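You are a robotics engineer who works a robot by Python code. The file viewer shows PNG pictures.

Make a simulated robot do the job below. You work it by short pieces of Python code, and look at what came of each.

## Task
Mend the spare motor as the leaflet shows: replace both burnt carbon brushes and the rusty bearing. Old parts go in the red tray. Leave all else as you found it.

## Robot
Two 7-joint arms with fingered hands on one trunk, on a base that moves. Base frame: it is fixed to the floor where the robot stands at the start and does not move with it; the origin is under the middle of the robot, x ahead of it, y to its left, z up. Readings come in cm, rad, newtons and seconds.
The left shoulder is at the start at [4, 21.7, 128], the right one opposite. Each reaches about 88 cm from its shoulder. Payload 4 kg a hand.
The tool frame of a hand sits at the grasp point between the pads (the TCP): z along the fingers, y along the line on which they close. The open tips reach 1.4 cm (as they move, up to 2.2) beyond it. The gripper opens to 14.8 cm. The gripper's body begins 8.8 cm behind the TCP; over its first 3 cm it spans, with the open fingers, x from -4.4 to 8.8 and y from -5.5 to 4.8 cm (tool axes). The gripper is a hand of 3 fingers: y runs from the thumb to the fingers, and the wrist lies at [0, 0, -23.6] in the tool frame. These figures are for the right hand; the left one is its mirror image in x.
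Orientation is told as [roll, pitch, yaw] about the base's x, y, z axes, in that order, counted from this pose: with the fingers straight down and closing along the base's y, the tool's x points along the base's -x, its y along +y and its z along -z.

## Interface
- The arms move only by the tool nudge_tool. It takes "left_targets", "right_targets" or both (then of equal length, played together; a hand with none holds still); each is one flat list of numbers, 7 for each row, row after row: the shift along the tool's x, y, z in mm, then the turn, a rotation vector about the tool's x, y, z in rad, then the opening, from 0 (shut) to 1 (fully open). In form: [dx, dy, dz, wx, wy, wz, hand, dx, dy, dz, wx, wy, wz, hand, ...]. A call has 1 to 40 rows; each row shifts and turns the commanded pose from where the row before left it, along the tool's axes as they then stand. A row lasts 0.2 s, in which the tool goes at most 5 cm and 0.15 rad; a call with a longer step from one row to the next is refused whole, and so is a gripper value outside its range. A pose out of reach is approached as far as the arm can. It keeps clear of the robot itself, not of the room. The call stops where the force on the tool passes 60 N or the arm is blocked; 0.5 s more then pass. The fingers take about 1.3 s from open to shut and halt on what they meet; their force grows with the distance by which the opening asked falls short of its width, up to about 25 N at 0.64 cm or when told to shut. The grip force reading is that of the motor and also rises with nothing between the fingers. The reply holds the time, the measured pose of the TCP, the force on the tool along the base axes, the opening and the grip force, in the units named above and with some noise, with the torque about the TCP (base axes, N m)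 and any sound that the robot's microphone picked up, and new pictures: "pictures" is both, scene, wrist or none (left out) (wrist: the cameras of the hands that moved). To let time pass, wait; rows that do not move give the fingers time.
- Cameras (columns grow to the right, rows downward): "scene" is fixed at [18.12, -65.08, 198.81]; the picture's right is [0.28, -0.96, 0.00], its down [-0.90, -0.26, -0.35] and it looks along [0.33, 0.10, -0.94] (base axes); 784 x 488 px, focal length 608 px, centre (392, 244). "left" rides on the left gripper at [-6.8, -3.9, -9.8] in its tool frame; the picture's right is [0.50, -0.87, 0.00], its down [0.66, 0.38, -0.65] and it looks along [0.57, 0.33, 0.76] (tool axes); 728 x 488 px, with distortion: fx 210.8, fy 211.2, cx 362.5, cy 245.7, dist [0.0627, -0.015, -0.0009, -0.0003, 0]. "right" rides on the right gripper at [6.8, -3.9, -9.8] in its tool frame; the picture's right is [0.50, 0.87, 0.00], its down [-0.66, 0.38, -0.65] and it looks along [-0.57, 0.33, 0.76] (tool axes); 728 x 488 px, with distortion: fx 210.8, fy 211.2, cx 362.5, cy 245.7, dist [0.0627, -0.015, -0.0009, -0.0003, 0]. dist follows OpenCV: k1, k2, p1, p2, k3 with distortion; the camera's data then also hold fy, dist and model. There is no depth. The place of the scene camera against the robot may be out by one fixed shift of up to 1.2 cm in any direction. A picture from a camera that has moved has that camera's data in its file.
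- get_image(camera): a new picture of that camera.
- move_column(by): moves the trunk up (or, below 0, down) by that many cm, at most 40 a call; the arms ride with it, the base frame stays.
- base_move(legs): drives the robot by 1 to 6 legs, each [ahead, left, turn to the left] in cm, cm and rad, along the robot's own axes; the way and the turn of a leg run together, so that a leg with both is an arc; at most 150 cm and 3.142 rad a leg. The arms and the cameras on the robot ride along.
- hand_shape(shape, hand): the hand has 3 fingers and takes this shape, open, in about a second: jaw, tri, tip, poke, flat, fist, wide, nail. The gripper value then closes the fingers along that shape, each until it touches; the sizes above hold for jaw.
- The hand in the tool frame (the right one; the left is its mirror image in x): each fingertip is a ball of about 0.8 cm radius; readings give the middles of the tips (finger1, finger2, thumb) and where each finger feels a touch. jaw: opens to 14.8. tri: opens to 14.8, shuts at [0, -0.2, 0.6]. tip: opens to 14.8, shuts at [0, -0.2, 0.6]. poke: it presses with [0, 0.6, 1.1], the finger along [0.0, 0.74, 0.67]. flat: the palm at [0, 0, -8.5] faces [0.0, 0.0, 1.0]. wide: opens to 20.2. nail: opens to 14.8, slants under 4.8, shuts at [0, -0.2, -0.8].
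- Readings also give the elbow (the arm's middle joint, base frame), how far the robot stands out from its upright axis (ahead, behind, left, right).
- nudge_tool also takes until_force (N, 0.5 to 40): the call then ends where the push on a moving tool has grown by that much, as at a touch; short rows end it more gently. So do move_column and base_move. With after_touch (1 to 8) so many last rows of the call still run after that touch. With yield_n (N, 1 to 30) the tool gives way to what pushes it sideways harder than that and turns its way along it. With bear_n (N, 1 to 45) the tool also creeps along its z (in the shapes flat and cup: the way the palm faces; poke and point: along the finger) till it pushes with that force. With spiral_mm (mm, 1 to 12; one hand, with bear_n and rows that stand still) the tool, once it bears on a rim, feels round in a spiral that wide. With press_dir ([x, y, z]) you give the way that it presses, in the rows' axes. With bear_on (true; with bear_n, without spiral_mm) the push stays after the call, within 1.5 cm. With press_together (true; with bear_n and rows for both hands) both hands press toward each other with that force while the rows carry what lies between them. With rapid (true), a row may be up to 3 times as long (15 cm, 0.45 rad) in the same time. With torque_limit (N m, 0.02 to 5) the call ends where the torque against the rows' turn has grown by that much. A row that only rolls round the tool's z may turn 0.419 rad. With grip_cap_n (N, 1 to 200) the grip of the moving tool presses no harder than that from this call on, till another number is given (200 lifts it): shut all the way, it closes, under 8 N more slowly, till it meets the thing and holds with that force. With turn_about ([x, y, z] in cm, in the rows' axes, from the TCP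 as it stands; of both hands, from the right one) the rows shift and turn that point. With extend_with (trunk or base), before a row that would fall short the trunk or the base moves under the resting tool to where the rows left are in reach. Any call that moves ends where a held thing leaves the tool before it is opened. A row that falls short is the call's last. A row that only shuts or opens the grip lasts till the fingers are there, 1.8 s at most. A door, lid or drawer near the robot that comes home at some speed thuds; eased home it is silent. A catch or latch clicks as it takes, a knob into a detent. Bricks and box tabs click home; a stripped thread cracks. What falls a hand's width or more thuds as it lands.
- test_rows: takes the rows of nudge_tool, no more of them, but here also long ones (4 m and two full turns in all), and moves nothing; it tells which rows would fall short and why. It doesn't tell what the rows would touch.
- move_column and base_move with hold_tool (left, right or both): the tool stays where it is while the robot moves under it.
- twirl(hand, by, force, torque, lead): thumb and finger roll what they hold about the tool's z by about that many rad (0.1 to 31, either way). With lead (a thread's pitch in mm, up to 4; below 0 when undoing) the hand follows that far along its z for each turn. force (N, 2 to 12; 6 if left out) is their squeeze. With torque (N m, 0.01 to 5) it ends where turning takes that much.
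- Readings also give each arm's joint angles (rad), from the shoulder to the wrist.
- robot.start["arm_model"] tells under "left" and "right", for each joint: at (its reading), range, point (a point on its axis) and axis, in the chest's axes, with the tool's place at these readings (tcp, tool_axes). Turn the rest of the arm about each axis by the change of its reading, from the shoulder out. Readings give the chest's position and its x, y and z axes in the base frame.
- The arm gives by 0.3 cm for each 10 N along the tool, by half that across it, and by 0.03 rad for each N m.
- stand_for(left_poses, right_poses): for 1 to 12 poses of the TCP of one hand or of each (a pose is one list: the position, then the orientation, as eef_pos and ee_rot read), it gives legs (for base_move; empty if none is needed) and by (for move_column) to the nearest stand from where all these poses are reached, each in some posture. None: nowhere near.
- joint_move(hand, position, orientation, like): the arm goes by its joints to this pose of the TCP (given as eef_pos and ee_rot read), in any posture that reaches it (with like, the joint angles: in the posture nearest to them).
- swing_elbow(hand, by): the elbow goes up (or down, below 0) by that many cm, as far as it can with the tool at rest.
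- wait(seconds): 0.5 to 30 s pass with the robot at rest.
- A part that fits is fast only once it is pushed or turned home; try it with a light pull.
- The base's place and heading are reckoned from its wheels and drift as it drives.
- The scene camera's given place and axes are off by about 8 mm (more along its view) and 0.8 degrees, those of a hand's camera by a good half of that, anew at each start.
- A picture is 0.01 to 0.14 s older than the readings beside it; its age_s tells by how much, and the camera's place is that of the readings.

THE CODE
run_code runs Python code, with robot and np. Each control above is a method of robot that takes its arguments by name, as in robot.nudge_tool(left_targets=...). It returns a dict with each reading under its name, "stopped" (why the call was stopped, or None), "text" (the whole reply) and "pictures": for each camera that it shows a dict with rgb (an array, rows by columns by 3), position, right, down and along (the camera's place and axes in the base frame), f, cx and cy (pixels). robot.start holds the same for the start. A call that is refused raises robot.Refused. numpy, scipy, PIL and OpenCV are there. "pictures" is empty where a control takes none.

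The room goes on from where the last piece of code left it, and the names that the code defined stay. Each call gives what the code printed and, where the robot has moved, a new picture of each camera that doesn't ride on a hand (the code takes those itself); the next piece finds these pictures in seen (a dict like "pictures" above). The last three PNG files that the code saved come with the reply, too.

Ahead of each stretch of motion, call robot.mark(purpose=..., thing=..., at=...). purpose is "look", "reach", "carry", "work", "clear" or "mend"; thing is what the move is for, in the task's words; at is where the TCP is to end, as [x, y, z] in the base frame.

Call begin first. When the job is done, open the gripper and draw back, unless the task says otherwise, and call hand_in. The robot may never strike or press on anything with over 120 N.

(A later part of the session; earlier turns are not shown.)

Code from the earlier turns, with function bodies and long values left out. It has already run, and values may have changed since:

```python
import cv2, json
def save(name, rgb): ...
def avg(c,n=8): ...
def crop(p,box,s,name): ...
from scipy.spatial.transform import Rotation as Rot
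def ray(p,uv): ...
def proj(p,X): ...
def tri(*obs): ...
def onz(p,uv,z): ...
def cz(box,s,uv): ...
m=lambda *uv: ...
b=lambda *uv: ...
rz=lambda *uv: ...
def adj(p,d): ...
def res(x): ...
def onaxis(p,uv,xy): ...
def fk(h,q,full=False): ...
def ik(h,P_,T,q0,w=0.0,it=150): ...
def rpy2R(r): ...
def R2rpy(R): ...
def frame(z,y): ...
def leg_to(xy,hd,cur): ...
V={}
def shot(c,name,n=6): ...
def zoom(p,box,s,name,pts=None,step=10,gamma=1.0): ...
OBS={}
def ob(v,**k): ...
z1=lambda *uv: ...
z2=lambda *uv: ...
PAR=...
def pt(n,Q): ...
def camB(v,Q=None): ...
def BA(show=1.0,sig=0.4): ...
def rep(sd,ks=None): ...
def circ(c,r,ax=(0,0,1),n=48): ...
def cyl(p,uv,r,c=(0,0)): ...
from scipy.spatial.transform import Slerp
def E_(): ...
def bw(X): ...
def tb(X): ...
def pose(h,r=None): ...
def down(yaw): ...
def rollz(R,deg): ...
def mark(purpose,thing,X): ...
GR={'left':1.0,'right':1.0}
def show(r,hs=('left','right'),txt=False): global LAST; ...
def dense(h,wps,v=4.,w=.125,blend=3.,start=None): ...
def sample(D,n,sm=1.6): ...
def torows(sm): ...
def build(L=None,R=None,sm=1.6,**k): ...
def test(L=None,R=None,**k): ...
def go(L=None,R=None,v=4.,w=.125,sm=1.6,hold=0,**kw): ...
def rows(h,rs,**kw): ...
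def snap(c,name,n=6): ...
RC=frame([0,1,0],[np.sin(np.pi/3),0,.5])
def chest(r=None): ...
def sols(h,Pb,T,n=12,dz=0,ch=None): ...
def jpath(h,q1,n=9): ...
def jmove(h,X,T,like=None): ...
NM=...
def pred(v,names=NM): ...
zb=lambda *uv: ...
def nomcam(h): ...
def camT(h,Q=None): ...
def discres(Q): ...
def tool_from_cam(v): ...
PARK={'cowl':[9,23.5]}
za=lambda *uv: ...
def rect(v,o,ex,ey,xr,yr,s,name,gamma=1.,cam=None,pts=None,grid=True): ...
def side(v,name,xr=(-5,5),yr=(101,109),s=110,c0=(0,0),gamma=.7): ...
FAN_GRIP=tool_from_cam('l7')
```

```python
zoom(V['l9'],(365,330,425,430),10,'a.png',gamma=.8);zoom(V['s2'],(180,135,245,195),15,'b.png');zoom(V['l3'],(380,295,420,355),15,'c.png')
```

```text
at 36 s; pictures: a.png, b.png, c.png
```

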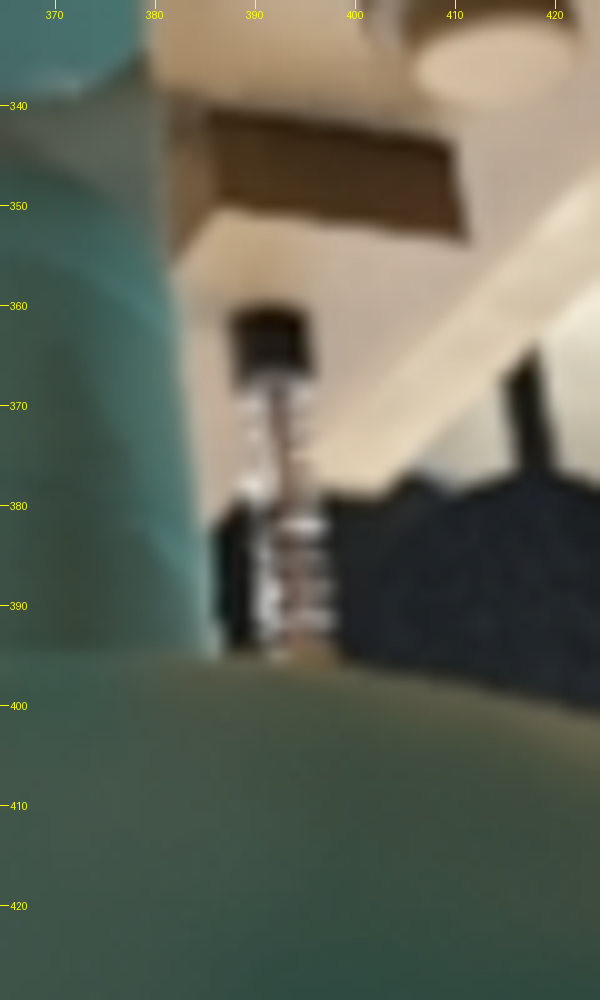

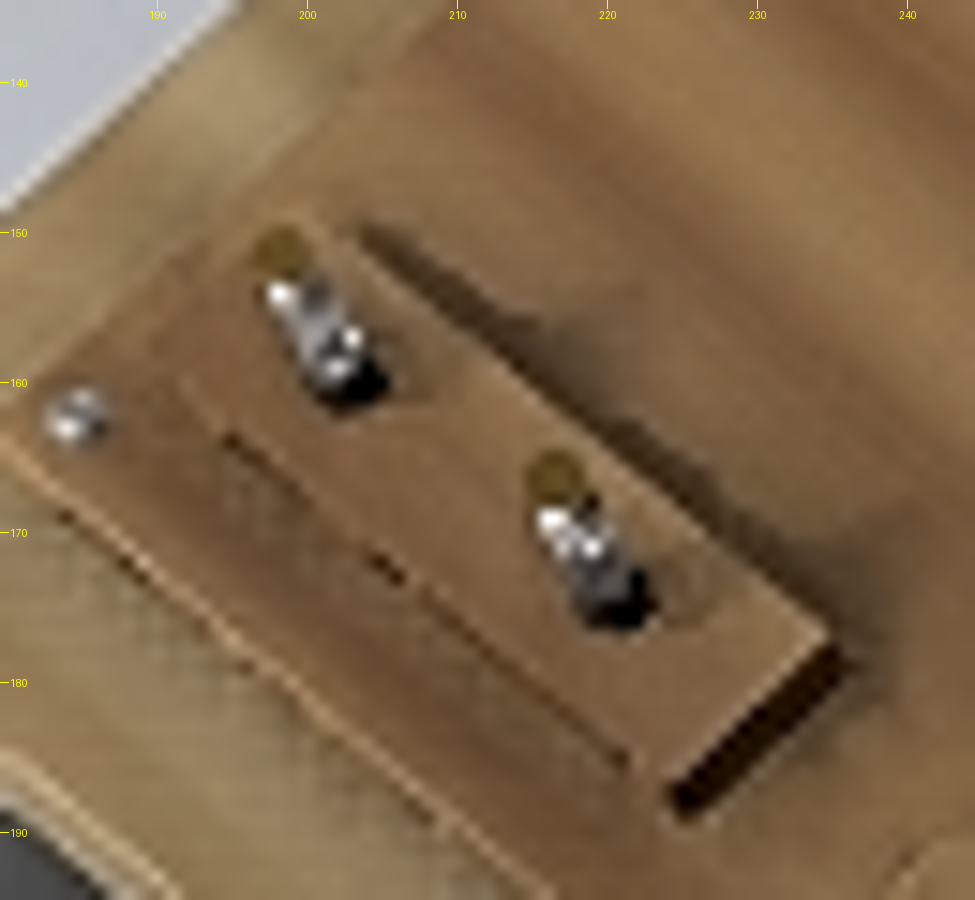

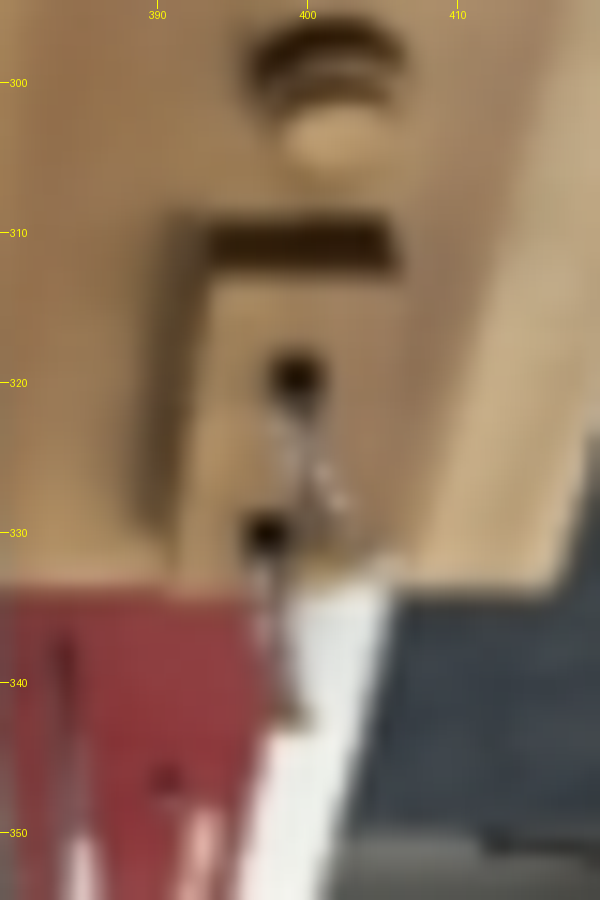

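```python
ob('s0',nb1=(216.5,166.3),nb2=(198.2,151.3),shaft=(409.6,231.2));ob('l3',nb1=(401,332.3),nb2=(398.8,342.6))
ob('l9',newb=cz((100,50),2.5,(572,650)),bFR=cz((100,50),2.5,(1256,275)),hole=cz((100,50),2.5,(75,845)))
sd=BA();rep(sd,['p','bz','left','right','ep1','capR','shaft','newb','nb1','nb2'])
LC=frame([0,-1,0],[0,0,-1])
p0=pose('left')[0]
Lw=[([p0[0],p0[1],96],None),([0,19,104],Slerp([0,1],Rot.from_matrix([down(-45),LC]))(.6).as_matrix()),([0,14,101.6],LC)]
test(Lw)
sols('left',[0,14,101.6],LC,10);
```

```text
cost 44.6 n 106
p [ 5.61  5.4  90.42] +- [0.02 0.02 0.08]
bz [87.38] +- [0.1]
left [-0.14  0.48  0.28] [ 0.17 -0.19  0.04] +- [0.03 0.07 0.09] [0.1  0.11 0.11]
right [ 0.24  0.02 -0.64] [-0.23  0.12 -0.15] +- [0.05 0.08 0.11] [0.12 0.12 0.12]
ep1 [ 54.01 -60.17] -24.53 +- [0.04 0.05] 0.13
capR [  0.07  -6.33 101.63] +- [0.07 0.17 0.09]
shaft [106.94] +- [0.09]
newb [ 0.2  31.88 88.15] +- [0.05 0.09 0.12]
nb1 [-8.5  39.82 91.91] +- [0.08 0.17 0.19]
nb2 [-8.5  44.8  91.92] +- [0.08 0.18 0.19]
18 rows: every row is in reach
left fingertips at the last pose, as now bent (base frame): [[62.1, -49.1, 99.9], [57.3, -47.0, 100.0], [59.7, -48.0, 104.5]]
    [ 0.57  0.64 -0.75  1.49 -1.08  1.22 -1.91] 1.0236528885869949 [-25.07  49.73 103.66]
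    [ 0.46  0.51 -0.47  1.49 -1.4   1.42 -1.83] 0.9074517216061735 [-26.56  46.11 100.14]
    [ 1.33  0.73 -2.11  1.49 -2.35 -1.1   0.95] 0.45795978165925577 [-15.64  51.87 119.81]
    [ 0.78  0.75 -1.15  1.49 -0.67  1.06 -2.11] 0.893123094105583 [-22.56  52.49 108.6 ]
at 36 s; pictures: scene
```

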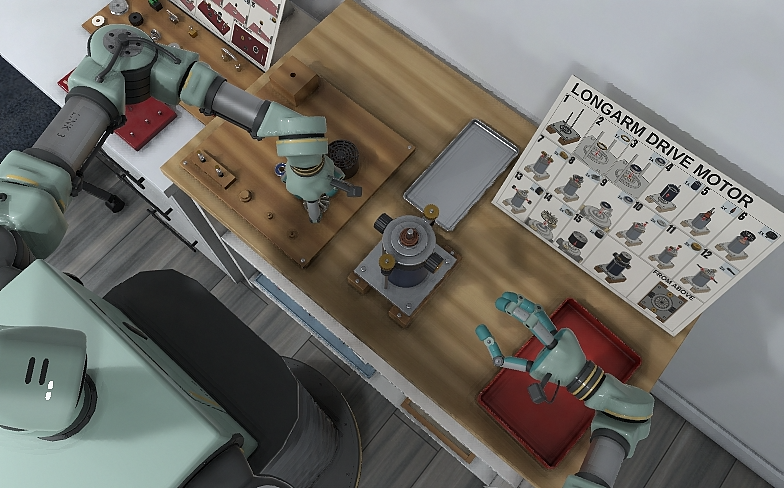

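```python
mark('clear','fan',[p0[0],p0[1],96])
rows('left',[[0,0,0,0,0,0,.415]])
mark('reach','brush caps',[0,14,101.6])
go(Lw,[([0.05,-10.5,101.63],RC,.30)],hold=1)
show(robot.hand_shape(shape='tip',hand='left'),['left']);GR['left']=1.
for c,n in(('left','l10'),('right','r9')):zoom(snap(c,n),(150,30,550,330),3.5,c+'.png',pred(n,NM+['capR','shaft']),gamma=.8);print(tool_from_cam(n)[0])
```

```text
time_s: 37.2|left_mean force: [-0.21, 0.38, 0.83]|right_mean force: [0.26, 0.07, 0.02]|left joints allow a turn about the tool's z of: [1.571, -5.061] | stopped: None
  left p [-0.55 22.2  88.87] z [0.003, 0.003, -1.0] y [0.708, 0.706, 0.004] F [0.37 0.39 0.  ] M [-0.01  0.03  0.02] w 6.16 g 0.0 
     q [1.349, 0.571, -1.759, 1.763, -2.288, 1.56, -1.562] tips [[-3.25, 1.92, 0.58], [3.34, 1.89, 0.63], [0.01, -3.79, 0.53]]
time_s: 41.8|left joints allow a turn about the tool's z of: [1.047, -6.109]|right joints allow a turn about the tool's z of: [1.745, -5.061] | stopped: None
  left p [  0.11  13.89 101.46] z [-0.002, -1.0, 0.001] y [-0.001, -0.001, -1.0] F [ 0.45 -0.02 -0.2 ] M [-0.03 -0.03 -0.03] w 6.2 g 0.0 
     q [0.634, 0.693, -0.888, 1.499, -0.93, 1.152, -1.977] tips [[-3.25, 1.92, 0.58], [3.34, 1.89, 0.63], [0.01, -3.79, 0.53]]
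  right p [ -0.03 -10.6  101.55] z [0.001, 1.0, -0.001] y [0.866, -0.001, 0.5] F [-0.03  0.54 -0.5 ] M [-0.01  0.03  0.04] w 4.53 g 0.1 
     q [0.757, 0.89, -1.075, 1.316, -0.747, 1.456, 1.894] tips [[2.69, 1.48, 0.58], [-2.63, 1.48, 0.65], [0.06, -3.07, 0.58]]
time_s: 42.7 | stopped: None
  left p [  0.1   13.87 101.43] z [-0.002, -1.0, 0.001] y [-0.001, -0.001, -1.0] F [ 0.26 -0.32 -0.2 ] M [ 0.01 -0.   -0.02] w 13.94 g 0.0 
     q [0.634, 0.693, -0.888, 1.497, -0.93, 1.152, -1.977] tips [[-7.06, 4.06, 0.63], [7.01, 4.08, 0.56], [0.0, -8.01, 0.64]]
[  0.08  13.94 101.42]
[ -0.12 -10.49 101.67]
at 43 s; pictures: scene, left.png, right.png
```

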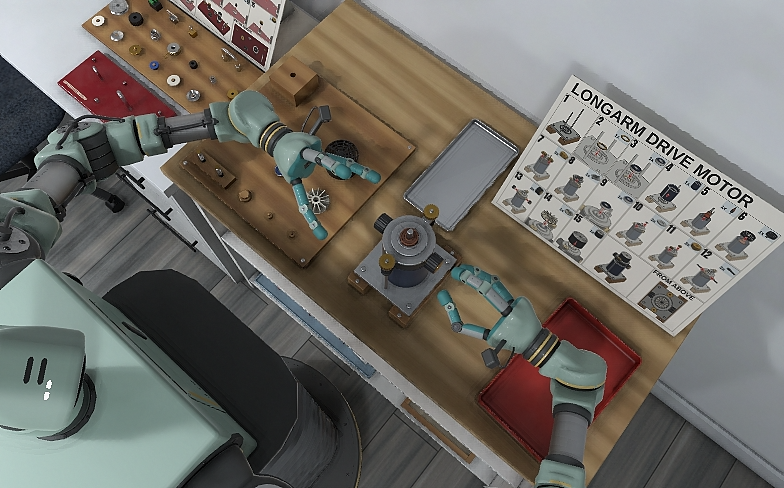

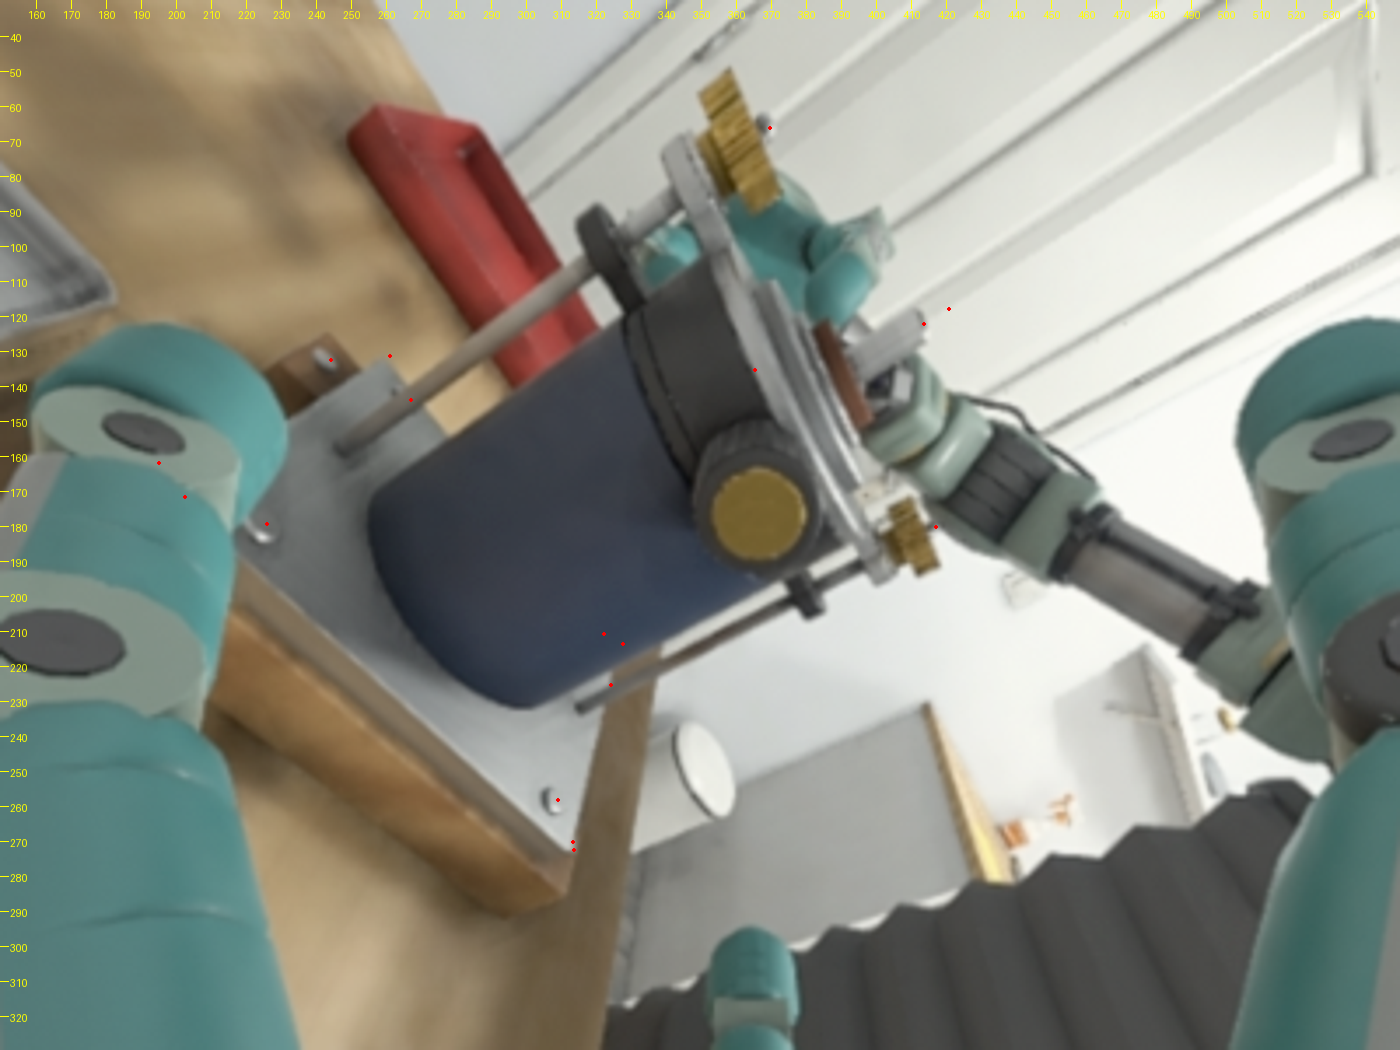

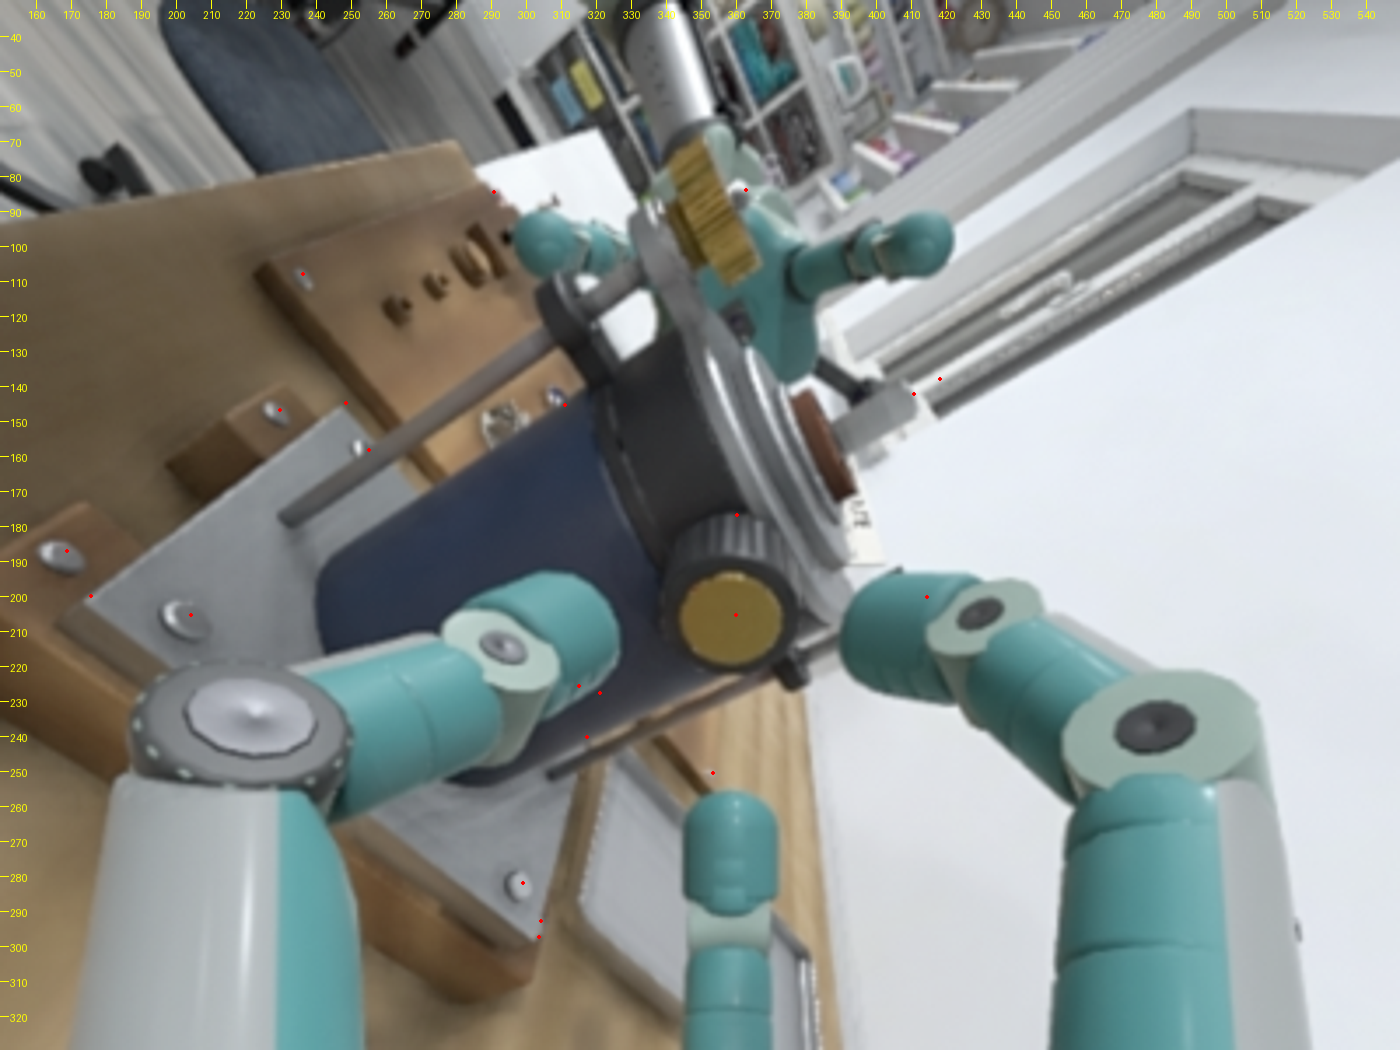

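```python
za=lambda *uv:cz((150,30),3.5,uv)
_pt=pt
def pt(n,Q):
    if n in('capL','capR'):return np.array([0,Q['cap'][0]*(1 if n=='capL' else -1),Q['cap'][1]])
    return _pt(n,Q)
PAR['cap']=np.array([6.35,101.6]);PAR.pop('capR',None)
ob('l10',capL=za(758,514),pFL=za(552,801),fBR=za(324,358),cBR=za(388,358),cFL=za(569,853),rodB=za(768,124),shaft=za(921,324))
ob('r9',capR=za(729,618),pFR=za(184,620),fFR=za(61,556),fFL=za(275,412),cFR=za(86,601),cFL=za(342,405),pBR=za(518,885),bFR=za(303,278),shaft=za(909,394),cBR=za(535,941))
sd=BA();rep(sd,['p','bz','left','right','ep1','cap','shaft','newb','nb1','nb2'])
for k in PAR:
    if k.startswith('n_'):print(k,PAR[k][:3].round(3).tolist(),np.degrees(PAR[k][3:]))
print(tool_from_cam('l10')[0],tool_from_cam('r9')[0],pose('left')[0],pose('right')[0])
```

```text
cost 59.3 n 123
  res l10 cBR [-0.74 -0.69]
p [ 5.62  5.41 90.3 ] +- [0.02 0.02 0.05]
bz [87.3] +- [0.07]
left [-0.15  0.47  0.37] [ 0.2  -0.19  0.03] +- [0.03 0.05 0.06] [0.09 0.09 0.08]
right [ 0.27 -0.02 -0.59] [-0.24  0.08 -0.13] +- [0.05 0.06 0.08] [0.1  0.11 0.1 ]
ep1 [ 54.04 -60.14] -24.53 +- [0.03 0.03] 0.09
cap [  6.43 101.56] +- [0.06 0.05]
shaft [106.86] +- [0.05]
newb [ 0.2  31.88 88.05] +- [0.05 0.09 0.1 ]
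nb1 [-8.5  39.84 91.8 ] +- [0.08 0.17 0.17]
nb2 [-8.5  44.83 91.8 ] +- [0.08 0.18 0.18]
n_r0 [-0.0, -0.0, 0.002] [-0.01  0.05 -0.  ]
n_l1 [0.01, 0.0, 0.015] [ 0.03 -0.03 -0.07]
n_r1 [0.0, -0.003, 0.015] [ 0.06 -0.02 -0.01]
n_l2 [0.04, -0.02, -0.046] [-0.05  0.03 -0.02]
n_r2 [-0.026, 0.012, -0.048] [-0.19  0.03  0.04]
n_l3 [-0.027, 0.001, 0.023] [-0.01  0.06 -0.01]
n_l6 [0.019, -0.014, 0.0] [ 0.04 -0.03 -0.05]
n_l5 [-0.022, -0.013, -0.018] [-0.07  0.01  0.07]
n_l9 [0.017, 0.018, 0.014] [ 0.07 -0.06 -0.  ]
n_l10 [-0.032, 0.016, 0.006] [ 0.02  0.06 -0.02]
n_r9 [0.02, 0.002, 0.029] [ 0.06  0.03 -0.01]
[  0.06  13.9  101.42] [ -0.13 -10.54 101.67] [  0.09  13.83 101.43] [ -0.05 -10.65 101.54]
at 43 s; pictures: none, as the robot has not moved
```

```python
_pose=pose
def pose(h,r=None):
    if r is not None:return _pose(h,r)
    p=robot.get_image(camera=h)['pictures'][h];p['cam']=h;V['tmp']=p;return tool_from_cam('tmp')
mark('reach','brush caps',[0,-6.3,101.56])
go([([0,9.5,101.56],LC,.32),([0,6.3,101.56],None,.28,1.5)],[([0,-8.5,101.56],RC,.28),([0,-6.3,101.56],None,None,1.5)],hold=1)
print(pose('left')[0],pose('right')[0])
for c,n in(('left','l11'),('right','r10')):zoom(snap(c,n),(270,140,460,300),5,c+'.png',gamma=.8)
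```

```text
time_s: 45.3|left joints allow a turn about the tool's z of: [1.222, -6.109]|right joints allow a turn about the tool's z of: [1.745, -5.061] | stopped: None
  left p [  0.16   6.15 101.74] z [-0.002, -1.0, 0.001] y [0.001, -0.001, -1.0] F [-0.94 -0.1   0.3 ] M [0.03 0.   0.02] w 4.18 g 0.0 
     q [0.661, 0.564, -0.941, 1.538, -0.986, 0.976, -1.84] tips [[-2.23, 1.3, 0.44], [2.18, 1.28, 0.43], [-0.04, -3.15, 0.62]]
  right p [  0.08  -6.31 101.55] z [-0.003, 1.0, -0.0] y [0.866, 0.003, 0.499] F [0.1  0.26 0.2 ] M [-0.   -0.01 -0.01] w 4.01 g 0.0 
     q [0.757, 0.838, -1.084, 1.382, -0.735, 1.328, 1.969] tips [[2.42, 1.45, 0.62], [-2.4, 1.37, 0.63], [0.03, -2.85, 0.61]]
[ -0.02   6.36 101.49] [  0.16  -6.11 101.6 ]
at 45 s; pictures: scene, left.png, right.png
```

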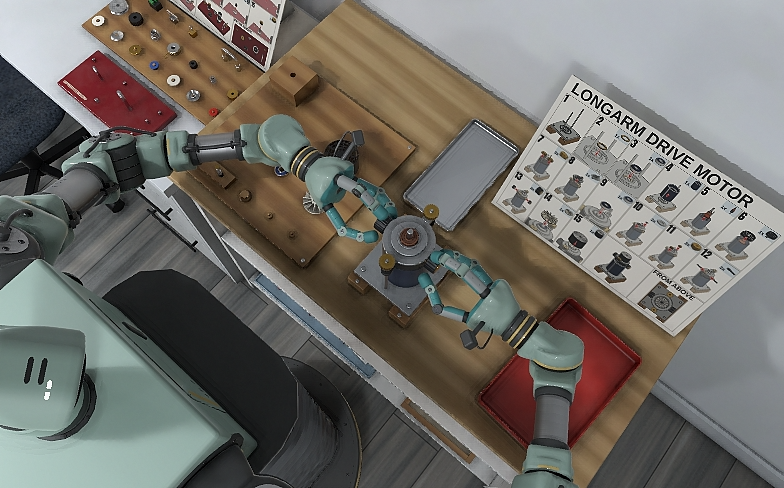

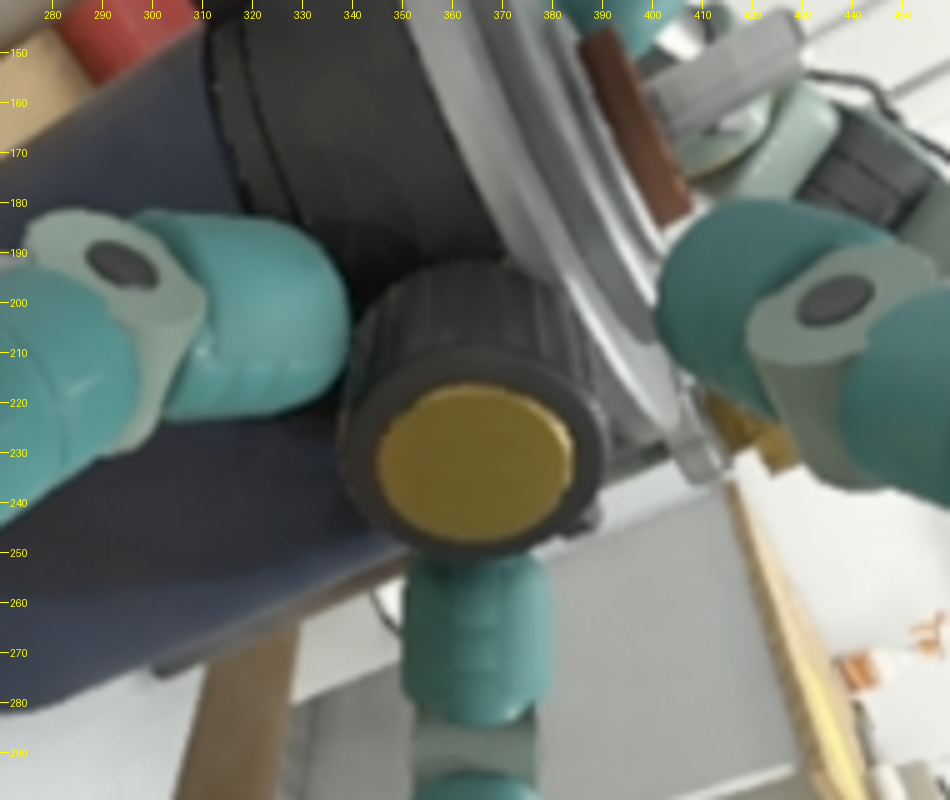

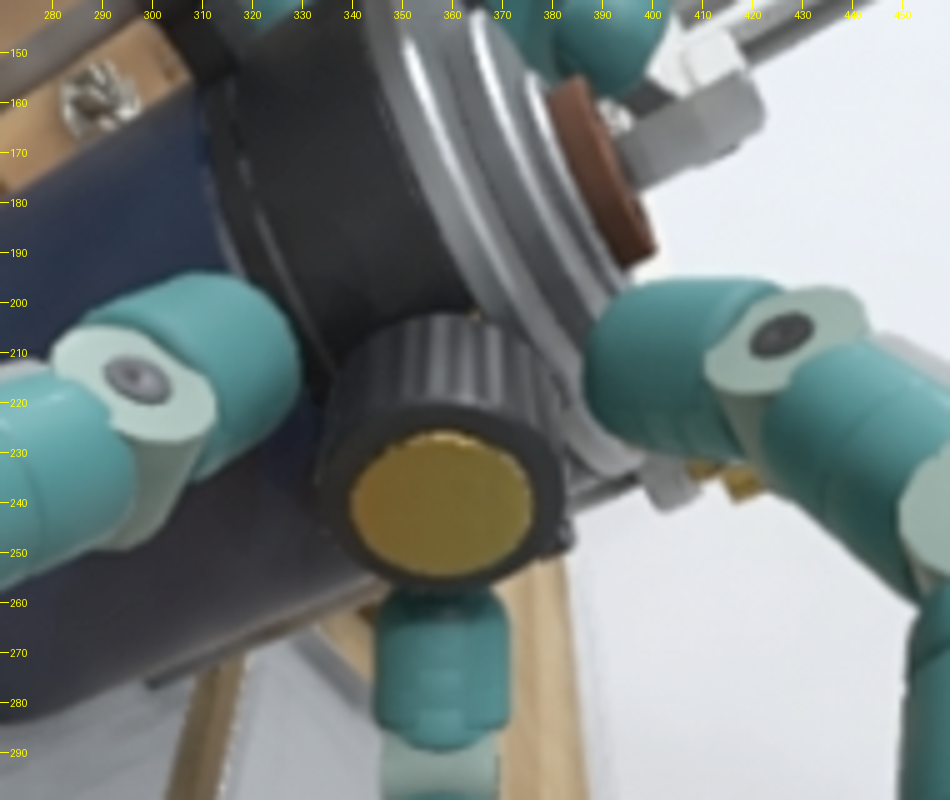

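```python
ob('l11',capL=cz((270,140),5,(474,462)));ob('r10',capR=cz((270,140),5,(441,503)))
for v,n in(('l11','capL'),('r10','capR')):print(proj(camB(v),pt(n,PAR)),OBS[(v,n)])
def intool(h,uv,z): return onz(camT(h),uv,z)
print(intool('left',OBS[('l11','capL')],-.07),intool('right',OBS[('r10','capR')],-.3))
mark('work','right brush cap',[0,-6.5,101.56])
r=show(robot.twirl(hand='right',by=-6.28,lead=-1.5,force=8),['right'])
zoom(snap('right','r11'),(270,140,460,300),5,'right.png',gamma=.8);print(pose('right')[0])
```

```text
[366.62 230.43] (364.3, 231.9)
[355.94 239.68] (357.7, 240.1)
[ 0.    0.1  -0.07] [ 0.05 -0.04 -0.3 ]
time_s: 81.4|left_mean force: [-0.18, -0.01, 0.08]|right_mean force: [0.16, 0.36, 0.13]|fingers rolled: -6.283|strokes: 4 | stopped: None
  right p [  0.04  -6.62 101.47] z [-0.007, 1.0, -0.003] y [0.866, 0.008, 0.5] F [ 0.18  0.08 -0.2 ] M [ 0.   -0.01  0.  ] w 3.5 g 0.0 
     q [0.813, 0.86, -1.183, 1.379, -0.66, 1.319, 1.92] tips [[2.27, 1.33, 0.58], [-2.28, 1.29, 0.62], [0.03, -2.59, 0.59]]
[ -0.01  -6.57 101.65]
at 81 s; pictures: scene, right.png
```

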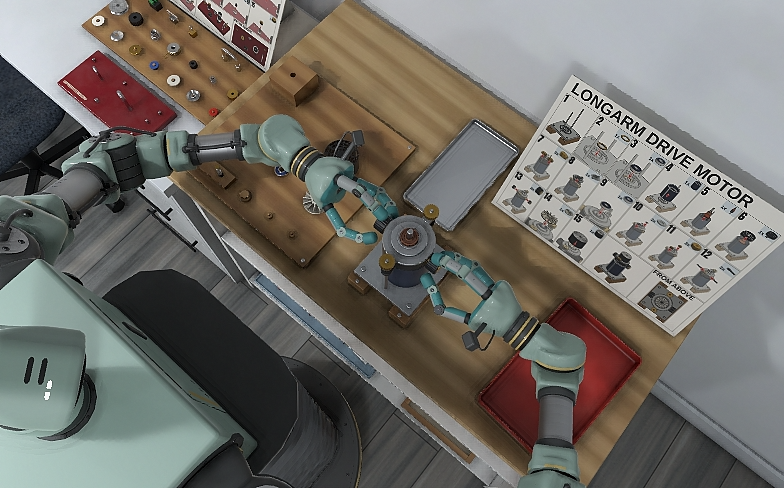

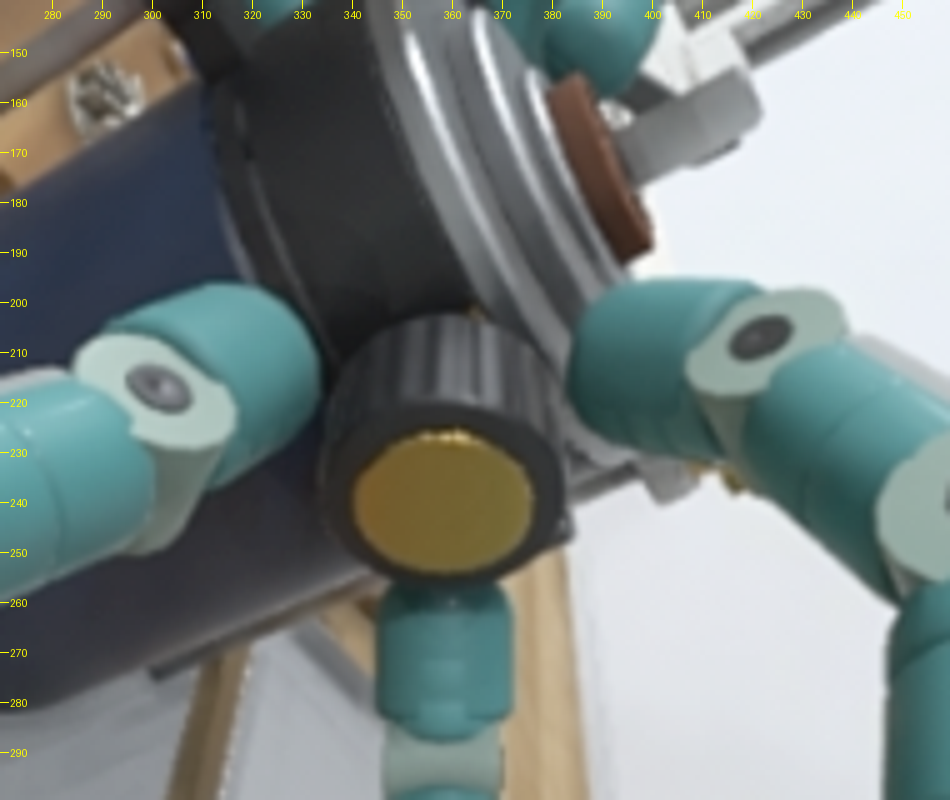

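```python
def track(va,vb,uv,hw=8,sr=8):
    A=V[va]['rgb'].astype(np.float32);B=V[vb]['rgb'].astype(np.float32);up=6
    T=cv2.resize(cv2.getRectSubPix(cv2.cvtColor(A,cv2.COLOR_RGB2GRAY),(2*hw+1,2*hw+1),tuple(map(float,uv))),None,fx=up,fy=up,interpolation=cv2.INTER_CUBIC)
    I=cv2.resize(cv2.getRectSubPix(cv2.cvtColor(B,cv2.COLOR_RGB2GRAY),(2*(hw+sr)+1,)*2,tuple(map(float,uv))),None,fx=up,fy=up,interpolation=cv2.INTER_CUBIC)
    M=cv2.matchTemplate(I,T,cv2.TM_CCOEFF_NORMED);_,mx,_,loc=cv2.minMaxLoc(M);return np.array(loc)/up-sr,round(mx,3)
for nm,uv,hw in[('cap',(358,240),20),('bearing',(388,165),12),('shaft',(415,160),9),('fan',(290,160),9),('rodfoot',(302,275),7),('nut',(352,100),15)]:print(nm,*track('r10','r11',uv,hw))
c=camB('r10');print(proj(c,[0,.15,104.7])-proj(c,[0,0,104.7]),proj(c,[0,-6.25,101.6])-proj(c,[0,-6.4,101.6]))
snap('scene','s3');print(r['text'])
```

```text
cap [ 0.33 -0.5 ] 0.964
bearing [ 0.  -0.5] 0.967
shaft [-0.5  -0.33] 0.958
fan [ 1.17 -0.5 ] 0.926
rodfoot [ 0.67 -2.  ] 0.989
nut [0.67 0.5 ] 0.978
[-0.19 -0.76] [ 0.06 -1.55]
time_s: 81.4
left_eef_pos: [56.73, -54.6, 101.73]
left_ee_rot: [-1.572, 0.001, -0.43]
left_contact_force: [-0.1, 1.0, -0.1]
left_mean force: [-0.18, -0.01, 0.08]
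left_moment: [0.02, -0.02, 0.0]
left_gripper_width: 4.26
left_grasp_force: 0.0
left_shape: tip
left_fingertips: [[-2.53, 1.41, 0.59], [2.53, 1.44, 0.61], [0.01, -2.9, 0.62]]
left_joint angles: [0.661, 0.564, -0.941, 1.538, -0.986, 0.976, -1.84]
left_elbow: [52.9, -8.08, 103.84]
right_eef_pos: [51.32, -66.18, 101.47]
right_ee_rot: [1.564, 1.047, -0.427]
right_contact_force: [0.2, 0.0, -0.2]
right_mean force: [0.16, 0.36, 0.13]
right_moment: [0.0, -0.01, 0.0]
right_gripper_width: 3.5
right_grasp_force: 0.0
right_shape: tip
right_fingertips: [[2.27, 1.33, 0.58], [-2.28, 1.29, 0.62], [0.03, -2.59, 0.59]]
right_joint angles: [0.813, 0.86, -1.183, 1.379, -0.66, 1.319, 1.92]
right_elbow: [14.81, -85.89, 111.02]
trunk travel left (down, up): [-45.1, 5.5]
robot x, y, heading: [13.69, -32.75, -0.436]
stands out: [57.3, 27.6, 47.2, 55.0]
chest position: [14.07, -33.23, 128.05]
chest axes: [[0.906, -0.4233, -0.0042], [0.4233, 0.906, 0.0006], [0.0035, -0.0023, 1.0]]
fingers rolled: -6.283
strokes: 4
at 81 s; pictures: none, as the robot has not moved
```

```python
A=np.hstack([V['s2']['rgb'][245:280,415:455],V['s3']['rgb'][245:280,415:455]]);crop(A,(0,0,80,35),16,'a.png')
A=np.dstack([cv2.cvtColor(V[v]['rgb'],cv2.COLOR_RGB2GRAY) for v in('r10','r11','r11')]);crop(A,(100,0,628,330),2.6,'b.png')
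for v in('r10','r11'):print(V[v]['position'],V[v]['along'].round(4).tolist(),V[v]['age_s'])
for uv in[(310,60),(360,50),(450,60),(500,70),(220,60),(180,85),(170,215),(145,200),(220,160),(225,120),(350,100),(388,165),(310,130)]:print(uv,*track('r10','r11',uv,9))
```

```text
[ 41.44 -71.86 105.54] [0.8271, 0.4561, -0.3284] 0.024
[ 41.12 -72.23 105.62] [0.8253, 0.4579, -0.3305] 0.022
(310, 60) [1.   0.33] 0.986
(360, 50) [1.17 0.67] 0.981
(450, 60) [0.83 0.5 ] 0.992
(500, 70) [0.83 0.5 ] 0.99
(220, 60) [1.67 0.17] 0.992
(180, 85) [1.83 0.17] 0.99
(170, 215) [ 5.67 -3.  ] 0.968
(145, 200) [ 6.33 -1.33] 0.884
(220, 160) [ 2.67 -0.83] 0.991
(225, 120) [ 1.83 -0.33] 0.987
(350, 100) [0.83 0.33] 0.951
(388, 165) [ 0.17 -0.33] 0.974
(310, 130) [ 1.17 -0.5 ] 0.952
at 81 s; pictures: a.png, b.png
```

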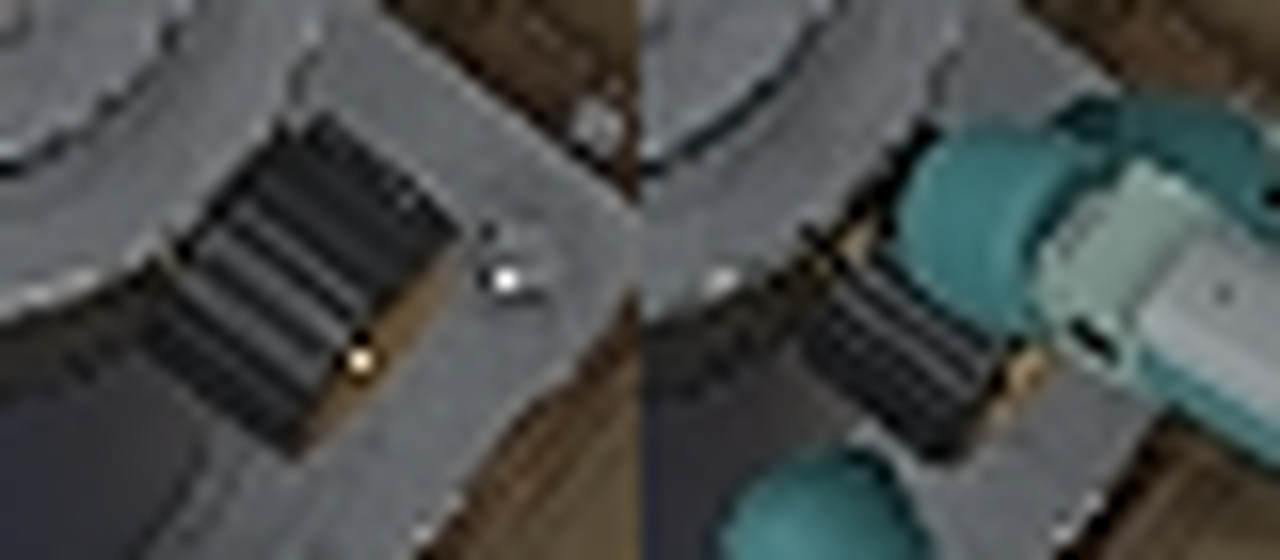

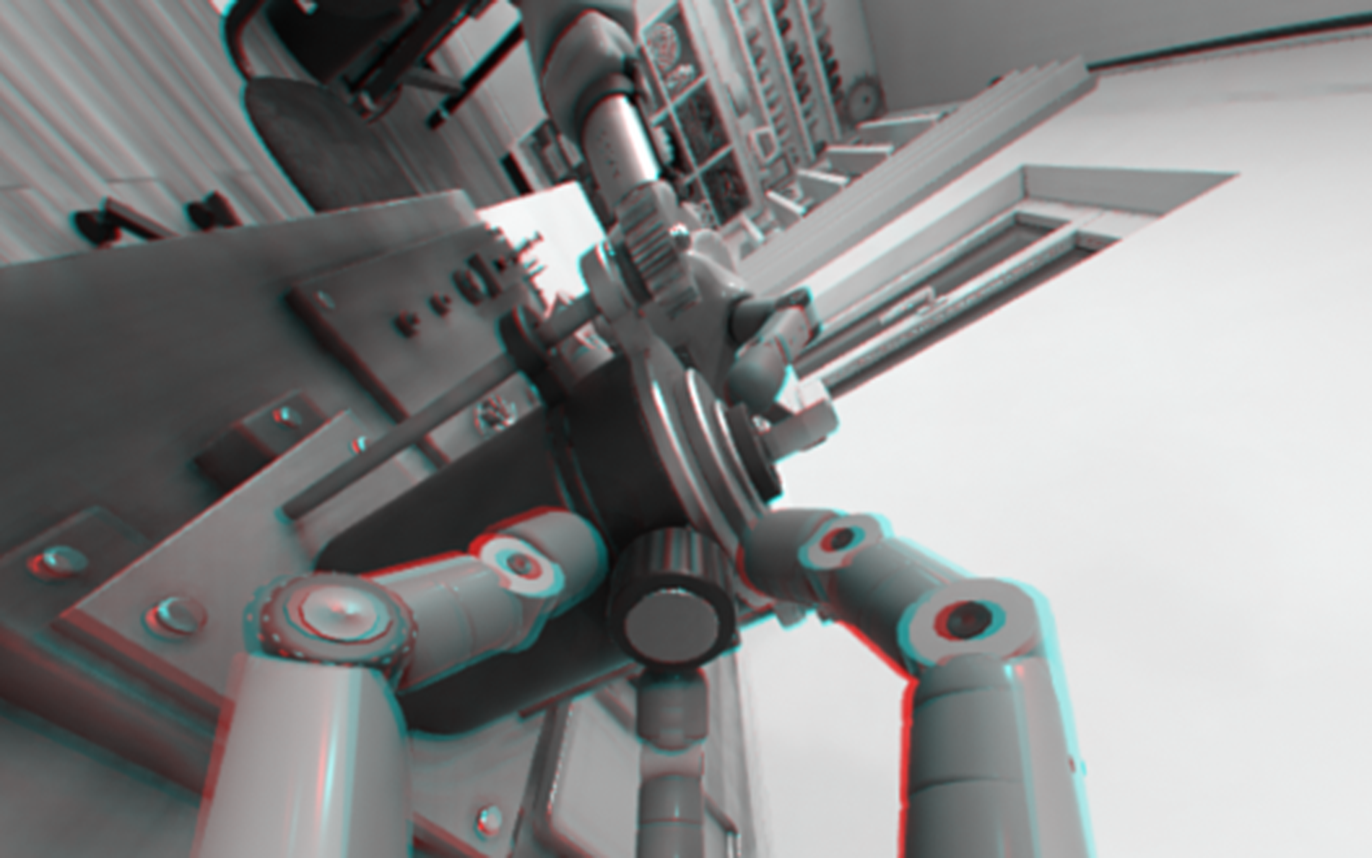

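```python
for X in[pt('pFR',PAR),pt('fFL',PAR),[0,0,104.7],[-5.7,0,104.5],pt('capR',PAR)]:print(proj(camB('r10'),X),proj(camB('r11'),X)-proj(camB('r10'),X))
def online(c,uv,o2,d2):
    o,d=ray(c,uv);o2=np.array(o2,float);d2=np.array(d2,float);t=np.linalg.lstsq(np.stack([d,-d2],1),o2-o,rcond=None)[0];return o2+t[1]*d2,np.linalg.norm(o+t[0]*d-o2-t[1]*d2)
print(online(camB('r10'),(357.7,240.1),[0,0,101.56],[0,1,0]),online(camB('r11'),(358.03,239.6),[0,0,101.56],[0,1,0]))
```

```text
[160.14 237.65] [ 8.04 -2.8 ]
[206.24 159.04] [4.82 0.13]
[392.57 171.9 ] [0.04 0.03]
[351.76  93.5 ] [1.46 2.64]
[355.94 239.68] [ 0.88 -2.5 ]
(array([  0.  ,  -6.46, 101.56]), np.float64(0.10741641314496995)) (array([  0.  ,  -6.66, 101.56]), np.float64(0.08221663504009384))
at 81 s; pictures: none, as the robot has not moved
```

```python
mark('work','right brush cap',[0,-7.3,101.56])
r=show(robot.twirl(hand='right',by=-22,lead=-2.2,force=8),['right'])
zoom(snap('right','r12'),(270,140,460,300),5,'right.png',gamma=.8);print(pose('right')[0])
zoom(snap('scene','s4'),(400,230,480,300),11,'a.png')
```

```text
time_s: 105.5|right_touch: [[1.29, 0.7, 0.48], [-1.27, 0.77, 0.52], [-0.01, -1.39, 0.44]]|fingers rolled: -7.854|strokes: 3|stopped: it has come off its thread and is still held | stopped: it has come off its thread and is still held
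  right p [  0.16  -7.27 101.66] z [-0.007, 1.0, -0.004] y [0.498, -0.0, -0.867] F [-0.85 -0.06  0.2 ] M [-0.04  0.01 -0.02] w 2.86 g 8.2 
     q [0.511, 0.672, -0.517, 1.368, -1.253, 1.587, -2.548] tips [[1.88, 1.01, 0.52], [-1.78, 1.13, 0.43], [0.05, -2.12, 0.57]]
[  0.07  -7.15 101.7 ]
at 106 s; pictures: scene, right.png, a.png
```

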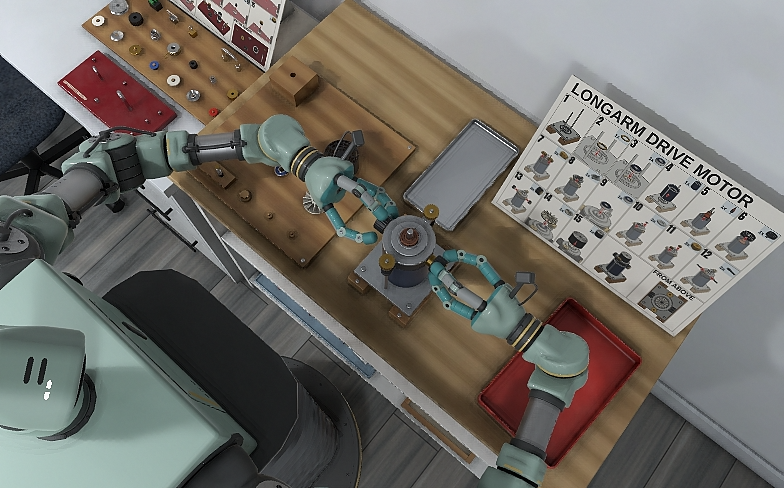

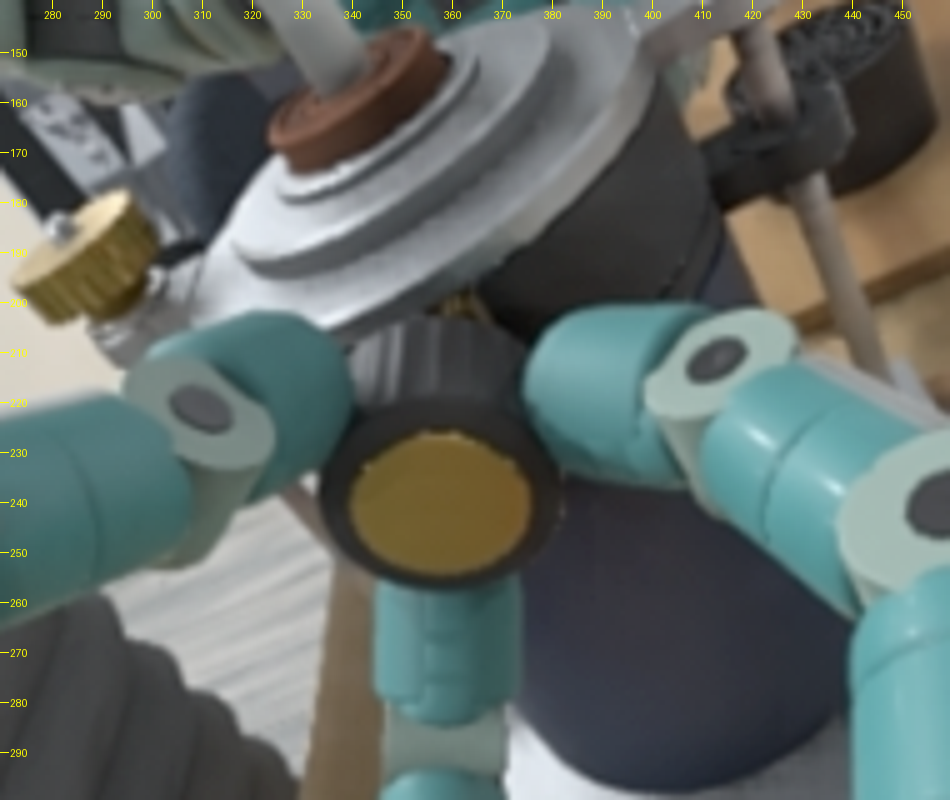

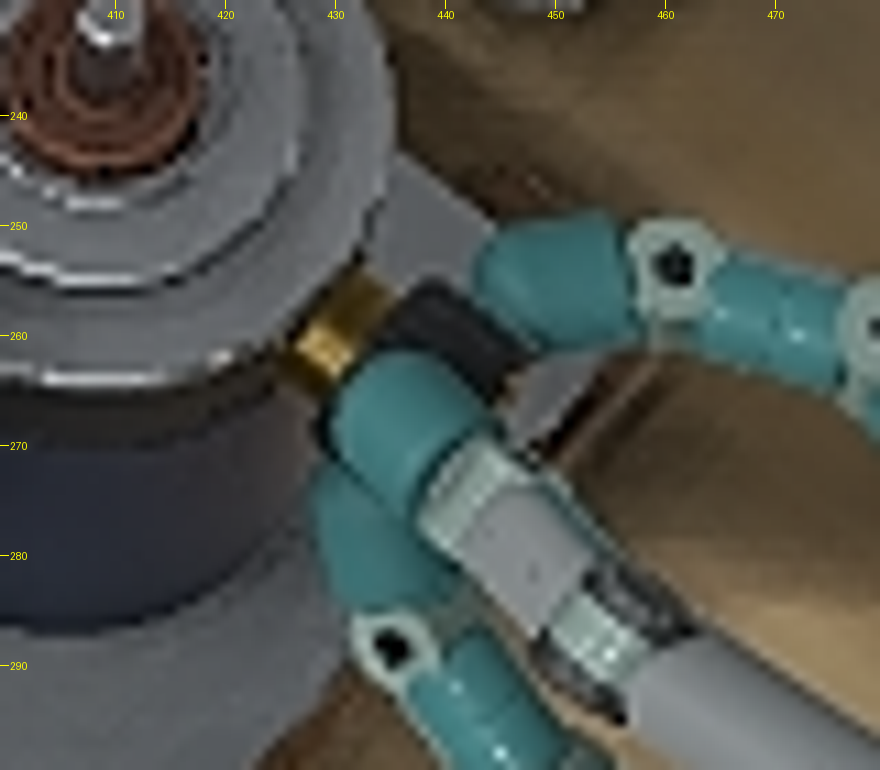

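```python
mark('work','left brush cap',[0,7.3,101.56])
r=show(robot.twirl(hand='left',by=-22,lead=-2.2,force=8),['left'])
zoom(snap('left','l12'),(270,140,460,300),5,'left.png',gamma=.8);print(pose('left')[0])
zoom(snap('scene','s5'),(350,190,430,260),11,'a.png')
```

```text
time_s: 156.8|left_touch: [[-1.31, 0.8, 0.56], [1.31, 0.79, 0.61], [0.09, -1.51, 0.54]]|right_touch: [[1.36, 0.71, 0.42], [-1.37, 0.77, 0.49], [0.0, -1.62, 0.51]]|fingers rolled: -14.853|strokes: 5|stopped: it has come off its thread and is still held | stopped: it has come off its thread and is still held
  left p [  0.05   7.17 101.63] z [-0.0, -1.0, -0.001] y [0.767, 0.0, -0.642] F [-0.3   0.41 -0.4 ] M [ 0.02 -0.05 -0.03] w 2.62 g 5.6 
     q [1.276, 0.637, -1.993, 1.534, 0.258, 0.904, 2.676] tips [[-1.85, 1.06, 0.59], [1.88, 1.1, 0.64], [0.04, -2.11, 0.57]]
[ -0.08   7.19 101.6 ]
at 157 s; pictures: scene, left.png, a.png
```

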